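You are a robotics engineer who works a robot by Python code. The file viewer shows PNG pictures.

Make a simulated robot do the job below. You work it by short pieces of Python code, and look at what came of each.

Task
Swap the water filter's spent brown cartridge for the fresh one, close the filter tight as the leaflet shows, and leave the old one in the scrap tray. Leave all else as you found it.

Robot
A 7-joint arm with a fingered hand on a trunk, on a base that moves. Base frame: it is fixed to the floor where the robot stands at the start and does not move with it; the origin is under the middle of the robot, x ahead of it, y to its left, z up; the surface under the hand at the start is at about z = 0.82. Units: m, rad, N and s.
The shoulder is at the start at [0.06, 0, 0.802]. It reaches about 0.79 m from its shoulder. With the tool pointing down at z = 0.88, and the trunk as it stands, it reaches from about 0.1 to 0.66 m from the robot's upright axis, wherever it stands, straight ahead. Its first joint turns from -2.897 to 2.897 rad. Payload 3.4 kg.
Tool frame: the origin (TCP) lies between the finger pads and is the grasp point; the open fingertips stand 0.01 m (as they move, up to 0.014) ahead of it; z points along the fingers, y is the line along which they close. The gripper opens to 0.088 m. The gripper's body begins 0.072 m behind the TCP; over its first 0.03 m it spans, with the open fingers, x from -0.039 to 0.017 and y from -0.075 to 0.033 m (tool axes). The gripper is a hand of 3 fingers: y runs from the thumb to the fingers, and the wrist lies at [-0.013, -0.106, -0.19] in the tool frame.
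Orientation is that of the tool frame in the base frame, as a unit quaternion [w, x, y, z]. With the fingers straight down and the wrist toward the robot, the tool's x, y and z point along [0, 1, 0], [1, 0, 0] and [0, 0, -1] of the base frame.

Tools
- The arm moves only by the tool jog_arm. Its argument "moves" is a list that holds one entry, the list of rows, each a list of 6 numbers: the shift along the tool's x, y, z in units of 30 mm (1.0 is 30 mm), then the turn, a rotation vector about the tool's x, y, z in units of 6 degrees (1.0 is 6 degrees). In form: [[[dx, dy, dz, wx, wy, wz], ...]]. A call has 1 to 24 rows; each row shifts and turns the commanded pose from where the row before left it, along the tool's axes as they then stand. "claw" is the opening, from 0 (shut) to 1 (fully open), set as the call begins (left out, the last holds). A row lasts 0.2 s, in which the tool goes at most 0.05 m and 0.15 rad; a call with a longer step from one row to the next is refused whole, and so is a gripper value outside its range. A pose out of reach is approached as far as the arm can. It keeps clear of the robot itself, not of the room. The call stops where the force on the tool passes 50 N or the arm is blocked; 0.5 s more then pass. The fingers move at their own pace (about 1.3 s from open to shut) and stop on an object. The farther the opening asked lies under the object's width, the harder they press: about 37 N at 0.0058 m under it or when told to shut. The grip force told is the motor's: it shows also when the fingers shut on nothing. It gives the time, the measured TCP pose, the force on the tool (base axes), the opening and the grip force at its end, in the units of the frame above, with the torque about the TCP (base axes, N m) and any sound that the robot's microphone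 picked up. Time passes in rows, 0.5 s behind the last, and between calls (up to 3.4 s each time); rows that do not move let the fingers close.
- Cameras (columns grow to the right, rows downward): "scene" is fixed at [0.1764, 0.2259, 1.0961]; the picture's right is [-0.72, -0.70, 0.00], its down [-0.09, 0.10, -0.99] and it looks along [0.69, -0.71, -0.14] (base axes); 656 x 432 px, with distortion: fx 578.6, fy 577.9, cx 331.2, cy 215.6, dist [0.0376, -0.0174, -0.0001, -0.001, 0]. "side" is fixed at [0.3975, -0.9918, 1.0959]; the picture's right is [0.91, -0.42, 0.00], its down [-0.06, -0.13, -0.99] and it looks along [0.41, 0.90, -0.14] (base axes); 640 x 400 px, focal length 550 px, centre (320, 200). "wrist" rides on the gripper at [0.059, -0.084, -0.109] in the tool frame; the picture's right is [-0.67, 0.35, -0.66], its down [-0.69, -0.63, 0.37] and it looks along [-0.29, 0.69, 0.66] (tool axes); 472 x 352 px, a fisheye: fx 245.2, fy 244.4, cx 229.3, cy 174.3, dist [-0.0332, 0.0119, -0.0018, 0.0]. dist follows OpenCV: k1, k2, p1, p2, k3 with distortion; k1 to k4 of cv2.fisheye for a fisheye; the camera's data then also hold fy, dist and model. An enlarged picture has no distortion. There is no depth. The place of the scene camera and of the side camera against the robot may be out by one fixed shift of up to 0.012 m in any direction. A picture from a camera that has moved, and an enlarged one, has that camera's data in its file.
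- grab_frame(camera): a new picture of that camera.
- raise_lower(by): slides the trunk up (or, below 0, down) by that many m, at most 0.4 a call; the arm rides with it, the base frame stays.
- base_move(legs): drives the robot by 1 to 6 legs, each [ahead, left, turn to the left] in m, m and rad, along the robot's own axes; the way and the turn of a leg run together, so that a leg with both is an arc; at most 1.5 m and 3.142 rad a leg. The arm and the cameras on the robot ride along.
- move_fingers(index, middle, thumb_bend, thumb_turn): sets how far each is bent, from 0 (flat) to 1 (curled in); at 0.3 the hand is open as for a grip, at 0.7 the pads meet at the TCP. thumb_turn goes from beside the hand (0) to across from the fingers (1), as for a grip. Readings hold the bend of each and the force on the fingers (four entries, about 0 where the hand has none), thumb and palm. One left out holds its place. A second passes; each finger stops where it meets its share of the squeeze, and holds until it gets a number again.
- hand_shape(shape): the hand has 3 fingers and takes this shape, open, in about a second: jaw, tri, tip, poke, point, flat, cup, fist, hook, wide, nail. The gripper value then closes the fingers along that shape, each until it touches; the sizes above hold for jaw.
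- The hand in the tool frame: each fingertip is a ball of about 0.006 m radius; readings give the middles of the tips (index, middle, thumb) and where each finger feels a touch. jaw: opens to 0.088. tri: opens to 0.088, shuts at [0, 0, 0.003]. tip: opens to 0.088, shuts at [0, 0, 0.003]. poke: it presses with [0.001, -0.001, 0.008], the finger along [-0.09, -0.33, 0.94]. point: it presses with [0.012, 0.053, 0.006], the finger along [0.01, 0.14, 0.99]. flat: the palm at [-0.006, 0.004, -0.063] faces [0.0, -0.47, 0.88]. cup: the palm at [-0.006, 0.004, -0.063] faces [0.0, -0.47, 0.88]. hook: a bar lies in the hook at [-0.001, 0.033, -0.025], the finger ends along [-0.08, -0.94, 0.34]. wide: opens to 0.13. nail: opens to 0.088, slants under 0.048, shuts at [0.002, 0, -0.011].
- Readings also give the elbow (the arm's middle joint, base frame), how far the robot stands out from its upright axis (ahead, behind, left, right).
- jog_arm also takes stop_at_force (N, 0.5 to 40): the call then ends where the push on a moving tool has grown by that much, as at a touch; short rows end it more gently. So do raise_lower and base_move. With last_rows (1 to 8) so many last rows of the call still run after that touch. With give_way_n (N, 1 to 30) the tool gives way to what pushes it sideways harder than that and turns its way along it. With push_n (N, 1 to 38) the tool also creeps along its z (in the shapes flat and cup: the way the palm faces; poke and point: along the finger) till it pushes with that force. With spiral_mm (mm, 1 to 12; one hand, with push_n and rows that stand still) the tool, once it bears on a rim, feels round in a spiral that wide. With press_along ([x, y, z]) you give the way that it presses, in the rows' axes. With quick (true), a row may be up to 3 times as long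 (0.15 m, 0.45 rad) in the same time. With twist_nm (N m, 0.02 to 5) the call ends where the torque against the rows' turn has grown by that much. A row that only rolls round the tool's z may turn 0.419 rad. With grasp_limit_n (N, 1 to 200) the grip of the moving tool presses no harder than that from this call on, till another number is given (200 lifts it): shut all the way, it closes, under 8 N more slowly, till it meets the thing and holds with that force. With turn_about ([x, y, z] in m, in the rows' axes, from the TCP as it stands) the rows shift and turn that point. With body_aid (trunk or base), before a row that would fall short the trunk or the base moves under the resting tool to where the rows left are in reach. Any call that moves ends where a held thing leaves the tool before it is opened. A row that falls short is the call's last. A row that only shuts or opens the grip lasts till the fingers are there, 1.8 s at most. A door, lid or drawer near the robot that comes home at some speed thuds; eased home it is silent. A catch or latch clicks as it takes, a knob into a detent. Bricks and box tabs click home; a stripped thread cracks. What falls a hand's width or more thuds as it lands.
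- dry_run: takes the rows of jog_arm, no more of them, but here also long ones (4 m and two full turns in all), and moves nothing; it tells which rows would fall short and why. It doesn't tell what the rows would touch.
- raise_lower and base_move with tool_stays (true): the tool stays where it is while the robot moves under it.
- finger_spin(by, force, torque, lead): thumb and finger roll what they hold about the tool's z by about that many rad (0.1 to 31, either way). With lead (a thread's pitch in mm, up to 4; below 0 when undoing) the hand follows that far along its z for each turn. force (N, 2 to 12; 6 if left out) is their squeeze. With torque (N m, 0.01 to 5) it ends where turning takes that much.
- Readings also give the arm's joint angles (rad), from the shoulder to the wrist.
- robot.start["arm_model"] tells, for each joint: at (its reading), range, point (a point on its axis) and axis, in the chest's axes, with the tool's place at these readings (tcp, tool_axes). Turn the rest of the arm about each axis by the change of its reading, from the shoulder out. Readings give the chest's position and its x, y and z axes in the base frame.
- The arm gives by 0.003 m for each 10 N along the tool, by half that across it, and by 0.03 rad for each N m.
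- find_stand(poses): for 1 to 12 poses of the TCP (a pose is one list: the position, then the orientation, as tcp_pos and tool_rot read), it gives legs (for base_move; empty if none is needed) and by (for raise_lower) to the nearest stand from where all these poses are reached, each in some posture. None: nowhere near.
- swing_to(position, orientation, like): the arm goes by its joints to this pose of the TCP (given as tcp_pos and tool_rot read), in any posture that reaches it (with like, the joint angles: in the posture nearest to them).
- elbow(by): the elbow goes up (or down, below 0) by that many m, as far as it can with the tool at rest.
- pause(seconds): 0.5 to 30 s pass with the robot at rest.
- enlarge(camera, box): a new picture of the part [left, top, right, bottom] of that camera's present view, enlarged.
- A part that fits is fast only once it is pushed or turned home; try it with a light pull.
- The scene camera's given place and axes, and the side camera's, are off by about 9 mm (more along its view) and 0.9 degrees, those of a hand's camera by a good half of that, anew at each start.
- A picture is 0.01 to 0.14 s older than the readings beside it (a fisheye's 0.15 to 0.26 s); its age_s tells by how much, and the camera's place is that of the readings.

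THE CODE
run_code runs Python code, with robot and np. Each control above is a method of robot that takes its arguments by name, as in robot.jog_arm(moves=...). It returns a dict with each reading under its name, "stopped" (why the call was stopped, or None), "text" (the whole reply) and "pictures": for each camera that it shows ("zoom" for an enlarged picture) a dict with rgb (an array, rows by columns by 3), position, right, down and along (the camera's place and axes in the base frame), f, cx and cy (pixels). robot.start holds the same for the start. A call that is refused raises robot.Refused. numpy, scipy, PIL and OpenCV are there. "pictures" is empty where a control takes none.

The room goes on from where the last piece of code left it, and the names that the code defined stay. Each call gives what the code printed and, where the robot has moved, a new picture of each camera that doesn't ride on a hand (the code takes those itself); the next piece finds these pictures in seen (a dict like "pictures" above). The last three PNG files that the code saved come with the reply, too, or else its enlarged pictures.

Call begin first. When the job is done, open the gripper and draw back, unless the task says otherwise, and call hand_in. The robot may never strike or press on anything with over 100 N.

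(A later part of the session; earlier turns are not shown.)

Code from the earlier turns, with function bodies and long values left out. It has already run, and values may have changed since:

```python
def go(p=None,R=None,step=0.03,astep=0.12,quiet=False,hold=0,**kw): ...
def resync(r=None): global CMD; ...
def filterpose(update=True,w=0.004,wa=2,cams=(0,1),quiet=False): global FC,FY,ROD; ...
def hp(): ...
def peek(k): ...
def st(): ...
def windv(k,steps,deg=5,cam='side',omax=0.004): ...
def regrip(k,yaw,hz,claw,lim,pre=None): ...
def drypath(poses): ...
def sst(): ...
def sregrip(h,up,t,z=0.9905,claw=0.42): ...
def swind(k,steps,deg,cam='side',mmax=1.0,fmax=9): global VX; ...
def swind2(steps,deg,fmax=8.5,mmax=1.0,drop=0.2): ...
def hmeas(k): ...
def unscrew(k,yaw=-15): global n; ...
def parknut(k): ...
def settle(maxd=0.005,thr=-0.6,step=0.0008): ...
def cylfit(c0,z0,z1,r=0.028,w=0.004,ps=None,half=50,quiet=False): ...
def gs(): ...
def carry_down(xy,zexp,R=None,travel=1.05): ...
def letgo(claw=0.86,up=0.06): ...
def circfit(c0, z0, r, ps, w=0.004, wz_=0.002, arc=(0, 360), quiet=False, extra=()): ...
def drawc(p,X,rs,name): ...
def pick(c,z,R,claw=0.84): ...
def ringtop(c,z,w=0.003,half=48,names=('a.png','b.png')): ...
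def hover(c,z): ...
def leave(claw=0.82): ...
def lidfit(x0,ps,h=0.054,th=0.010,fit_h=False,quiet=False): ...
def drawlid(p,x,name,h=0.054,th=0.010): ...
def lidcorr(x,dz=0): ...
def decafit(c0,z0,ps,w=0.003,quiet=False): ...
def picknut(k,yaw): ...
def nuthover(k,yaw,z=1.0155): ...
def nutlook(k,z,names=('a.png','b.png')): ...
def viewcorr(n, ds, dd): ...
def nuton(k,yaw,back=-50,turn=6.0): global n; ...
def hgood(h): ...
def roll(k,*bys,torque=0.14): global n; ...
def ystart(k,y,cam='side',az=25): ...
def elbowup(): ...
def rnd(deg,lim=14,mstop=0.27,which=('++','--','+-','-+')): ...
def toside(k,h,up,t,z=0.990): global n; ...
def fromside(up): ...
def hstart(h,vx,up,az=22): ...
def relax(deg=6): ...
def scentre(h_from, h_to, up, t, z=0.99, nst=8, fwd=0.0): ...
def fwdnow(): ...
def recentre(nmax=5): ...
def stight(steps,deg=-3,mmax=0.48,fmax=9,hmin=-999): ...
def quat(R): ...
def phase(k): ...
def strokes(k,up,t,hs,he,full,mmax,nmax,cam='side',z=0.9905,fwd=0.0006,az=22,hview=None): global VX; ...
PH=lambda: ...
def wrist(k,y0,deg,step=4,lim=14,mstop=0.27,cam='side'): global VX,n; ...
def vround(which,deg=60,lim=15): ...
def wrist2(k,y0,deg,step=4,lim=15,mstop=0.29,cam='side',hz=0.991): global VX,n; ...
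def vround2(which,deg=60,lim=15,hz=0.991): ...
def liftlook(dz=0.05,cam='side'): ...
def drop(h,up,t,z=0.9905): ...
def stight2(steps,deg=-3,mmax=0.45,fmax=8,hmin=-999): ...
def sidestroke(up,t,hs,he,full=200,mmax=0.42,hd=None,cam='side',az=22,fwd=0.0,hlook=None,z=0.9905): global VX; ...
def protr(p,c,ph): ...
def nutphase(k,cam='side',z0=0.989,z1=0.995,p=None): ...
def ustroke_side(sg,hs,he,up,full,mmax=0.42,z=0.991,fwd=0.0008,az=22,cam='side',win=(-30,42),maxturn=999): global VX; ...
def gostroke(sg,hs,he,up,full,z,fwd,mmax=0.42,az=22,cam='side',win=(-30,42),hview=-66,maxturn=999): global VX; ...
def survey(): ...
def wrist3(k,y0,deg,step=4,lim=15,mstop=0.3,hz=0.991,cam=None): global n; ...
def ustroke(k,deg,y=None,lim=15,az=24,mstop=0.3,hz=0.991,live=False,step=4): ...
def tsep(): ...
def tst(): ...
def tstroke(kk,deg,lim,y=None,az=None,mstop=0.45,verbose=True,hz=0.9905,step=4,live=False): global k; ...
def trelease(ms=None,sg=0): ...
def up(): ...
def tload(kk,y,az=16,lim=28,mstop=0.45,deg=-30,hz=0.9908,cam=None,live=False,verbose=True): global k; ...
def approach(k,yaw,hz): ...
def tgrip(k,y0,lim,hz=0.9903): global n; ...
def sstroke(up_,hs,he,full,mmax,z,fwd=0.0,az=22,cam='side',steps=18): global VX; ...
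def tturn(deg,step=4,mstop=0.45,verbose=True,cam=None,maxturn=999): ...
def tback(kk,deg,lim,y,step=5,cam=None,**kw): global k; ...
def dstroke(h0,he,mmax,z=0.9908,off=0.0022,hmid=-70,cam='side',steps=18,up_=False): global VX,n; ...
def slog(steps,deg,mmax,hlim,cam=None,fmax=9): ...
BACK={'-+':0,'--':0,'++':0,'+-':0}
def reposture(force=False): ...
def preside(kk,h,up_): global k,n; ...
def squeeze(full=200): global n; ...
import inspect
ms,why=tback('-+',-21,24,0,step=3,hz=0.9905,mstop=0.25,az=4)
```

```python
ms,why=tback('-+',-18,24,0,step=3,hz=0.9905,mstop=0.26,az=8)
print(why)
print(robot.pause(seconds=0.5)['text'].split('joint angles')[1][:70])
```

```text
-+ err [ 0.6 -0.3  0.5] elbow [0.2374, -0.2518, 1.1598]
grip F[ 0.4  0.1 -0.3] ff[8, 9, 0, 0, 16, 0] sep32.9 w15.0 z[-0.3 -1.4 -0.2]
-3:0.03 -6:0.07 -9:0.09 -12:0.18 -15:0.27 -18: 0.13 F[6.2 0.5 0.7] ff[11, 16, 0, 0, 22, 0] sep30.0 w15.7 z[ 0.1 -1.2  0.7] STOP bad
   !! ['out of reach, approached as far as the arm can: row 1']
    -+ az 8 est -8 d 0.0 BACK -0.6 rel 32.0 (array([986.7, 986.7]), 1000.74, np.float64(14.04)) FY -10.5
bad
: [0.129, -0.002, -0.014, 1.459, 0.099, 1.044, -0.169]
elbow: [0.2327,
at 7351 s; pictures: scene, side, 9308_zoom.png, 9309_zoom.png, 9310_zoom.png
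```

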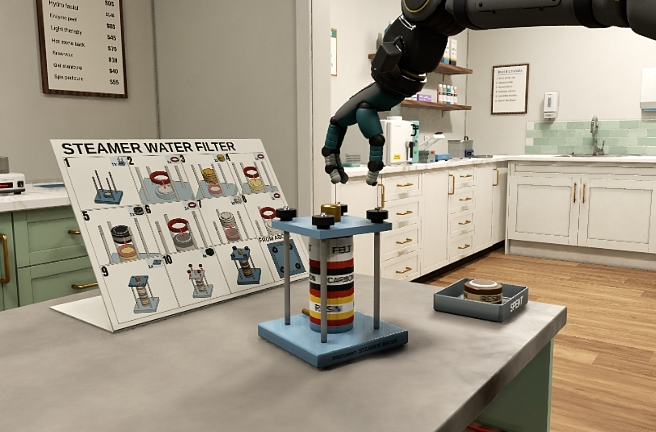

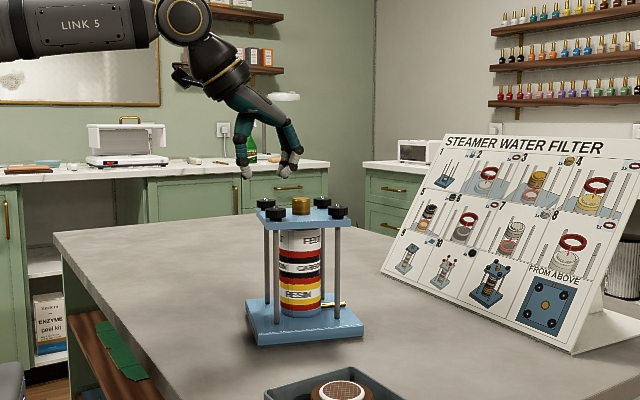

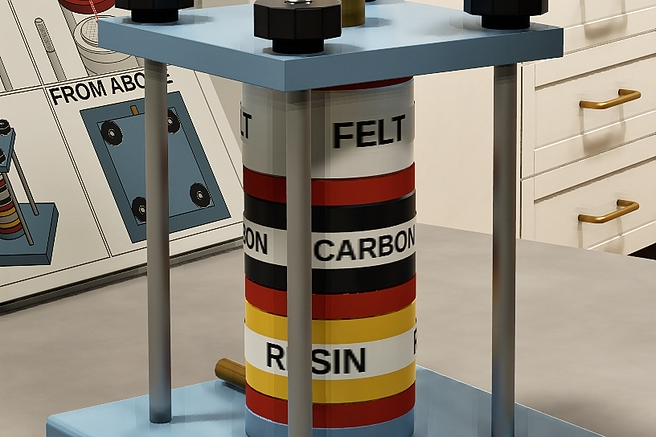

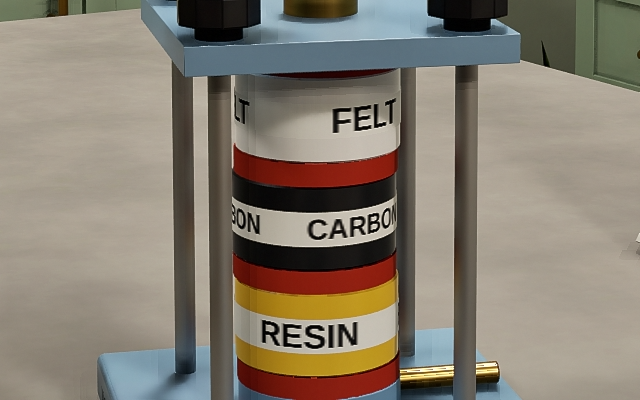

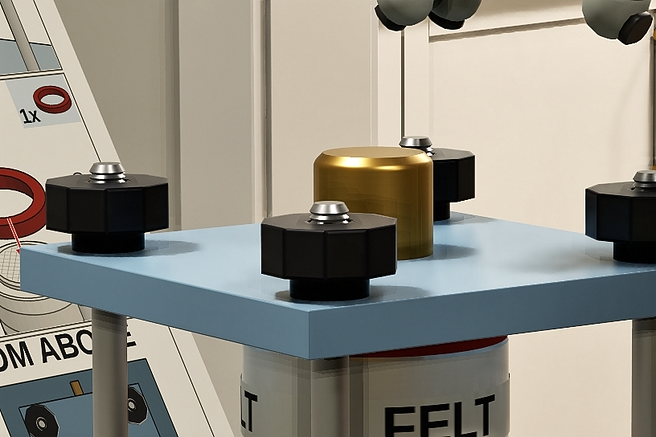

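```python
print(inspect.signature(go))
resync()
r=robot.pause(seconds=0.5); print(r['tcp_pos'], r['tool_rot'])
from scipy.spatial.transform import Rotation as _R
q=r['tool_rot']; Rm=_R.from_quat([q[1],q[2],q[3],q[0]]).as_matrix()
d=np.array([0.50,-0.28,1.10])-np.array(r['tcp_pos'])
n_=10
row=list(Rm.T@d/n_/0.03)+[0,0,0]
print(robot.dry_run(moves=[[row]*n_])['text'])
```

```text
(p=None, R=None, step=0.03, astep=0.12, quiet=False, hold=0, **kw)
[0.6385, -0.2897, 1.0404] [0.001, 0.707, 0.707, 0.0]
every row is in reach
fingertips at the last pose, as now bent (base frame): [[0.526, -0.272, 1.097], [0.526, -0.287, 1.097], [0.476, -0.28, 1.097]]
at 7351 s; pictures: scene, side
```

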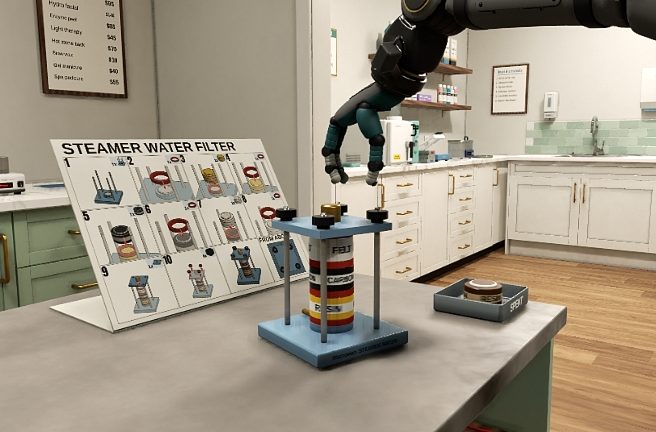

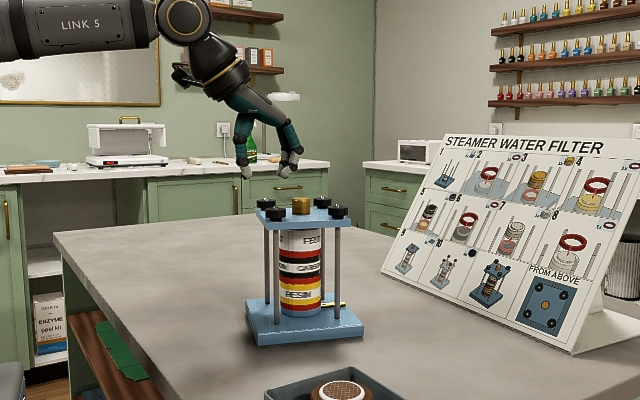

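```python
r=robot.jog_arm(moves=[[row]*n_]); print(r['stopped'], r['tcp_pos'])
r=robot.jog_arm(moves=[[[0]*6]*6],claw=1.0); print(r['text'])
robot.pause(seconds=3)
filterpose(w=0.003,wa=2); survey()
from PIL import Image
a=robot.start['pictures'] if 'pictures' in robot.start else robot.start
s0=a['scene']['rgb']; d0=a['side']['rgb']
s1=robot.grab_frame(camera='scene')['pictures']['scene']['rgb']; d1=robot.grab_frame(camera='side')['pictures']['side']['rgb']
Image.fromarray(np.hstack([s0,s1]).astype('uint8')).save('cmp_scene.png')
Image.fromarray(np.hstack([d0,d1]).astype('uint8')).save('cmp_side.png')
z1=robot.enlarge(camera='scene',box=[40,130,420,380])['pictures']['zoom']['rgb']
z2=robot.enlarge(camera='scene',box=[420,250,560,342])['pictures']['zoom']['rgb']
h=min(z1.shape[0],z2.shape[0])
Image.fromarray(np.hstack([z1[:h],z2[:h]]).astype('uint8')).save('final.png')
```

```text
None [0.501, -0.28, 1.0992]
time_s: 7360.0
tcp_pos: [0.5009, -0.28, 1.0994]
tool_rot: [0.001, 0.707, 0.707, 0.0]
ft_force: [-0.5, -0.3, -0.5]
mean force: [0.02, 0.06, 0.07]
moment: [-0.01, 0.0, 0.03]
finger_gap: 0.0821
finger_force: 0.0
shape: tri
bend: [0.3, 0.3, 0.35, 0.97]
finger forces: [0.0, 0.1, 0.0, 0.0, 0.1, 0.0]
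fingertips: [[0.0073, 0.0494, 0.0019], [-0.0071, 0.0508, 0.003], [-0.0002, -0.0501, 0.0012]]
joint angles: [0.136, -0.438, -0.035, 1.66, 0.093, 1.281, -0.173]
elbow: [0.119, -0.2449, 1.1513]
joints allow a turn about the tool's z of: [1.571, -1.396]
trunk travel left (down, up): [-0.374, 0.216]
robot x, y, heading: [0.1436, -0.2521, -0.005]
stands out: [0.426, 0.279, 0.263, 0.261]
chest position: [0.1385, -0.2521, 0.9006]
chest axes: [[1.0, -0.0041, 0.0008], [0.0041, 1.0, -0.0005], [-0.0008, 0.0005, 1.0]]
stops so far: 1, the hardest at 50 N
filter [ 0.6876 -0.2971] -10.52 score 85.16 shift mm [ 0. -0.]
-- abs (np.float64(4.0), np.float64(3.41)) rel 14.5 (array([986.8 , 986.89]), 1000.94, np.float64(14.09))
-+ abs (np.float64(21.5), np.float64(3.42)) rel 32.0 (array([986.64, 986.64]), 1000.68, np.float64(14.04))
+- abs (np.float64(31.5), np.float64(3.47)) rel 6.0 (array([986.8 , 986.96]), 1001.11, np.float64(14.24))
++ abs (np.float64(27.5), np.float64(3.36)) rel 2.0 (array([986.65, 986.65]), 1000.14, np.float64(13.49))
at 7363 s; pictures: scene, side, cmp_scene.png, cmp_side.png, final.png
```

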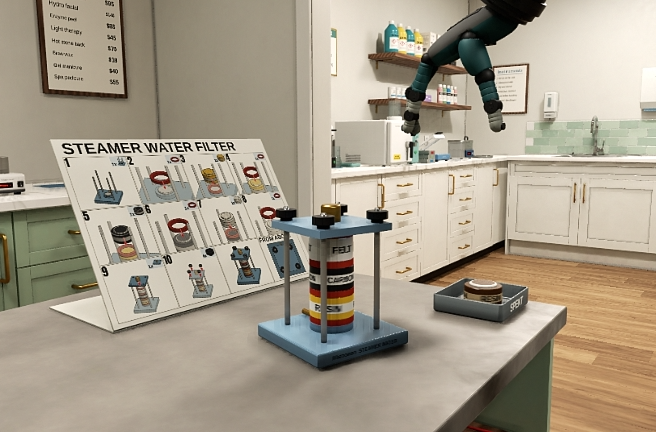

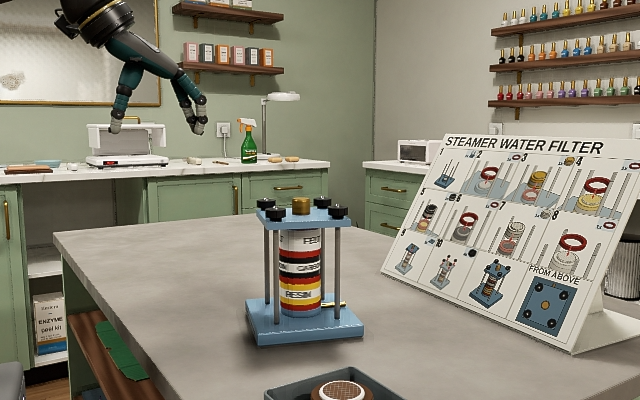

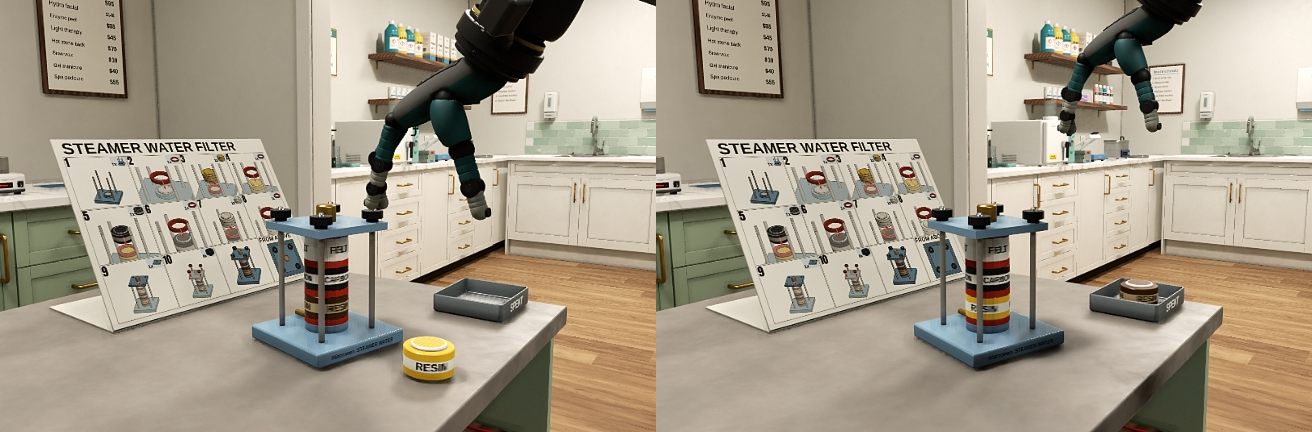

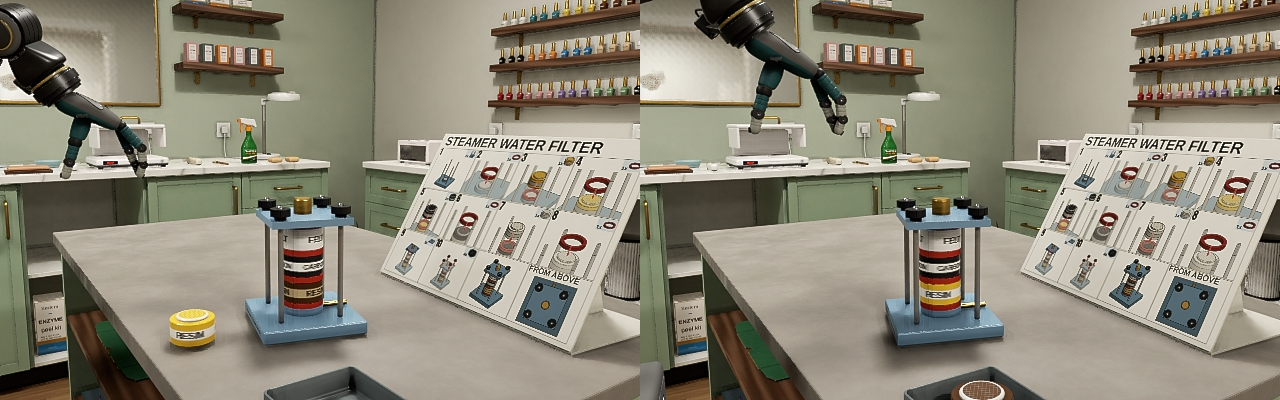

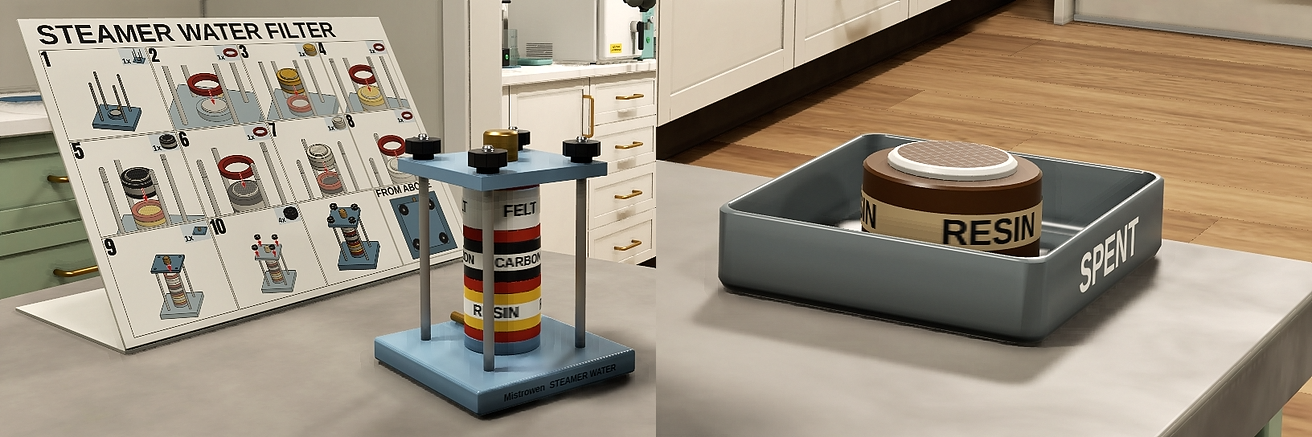

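Request:
hand_in()

```text
Handed in.
```

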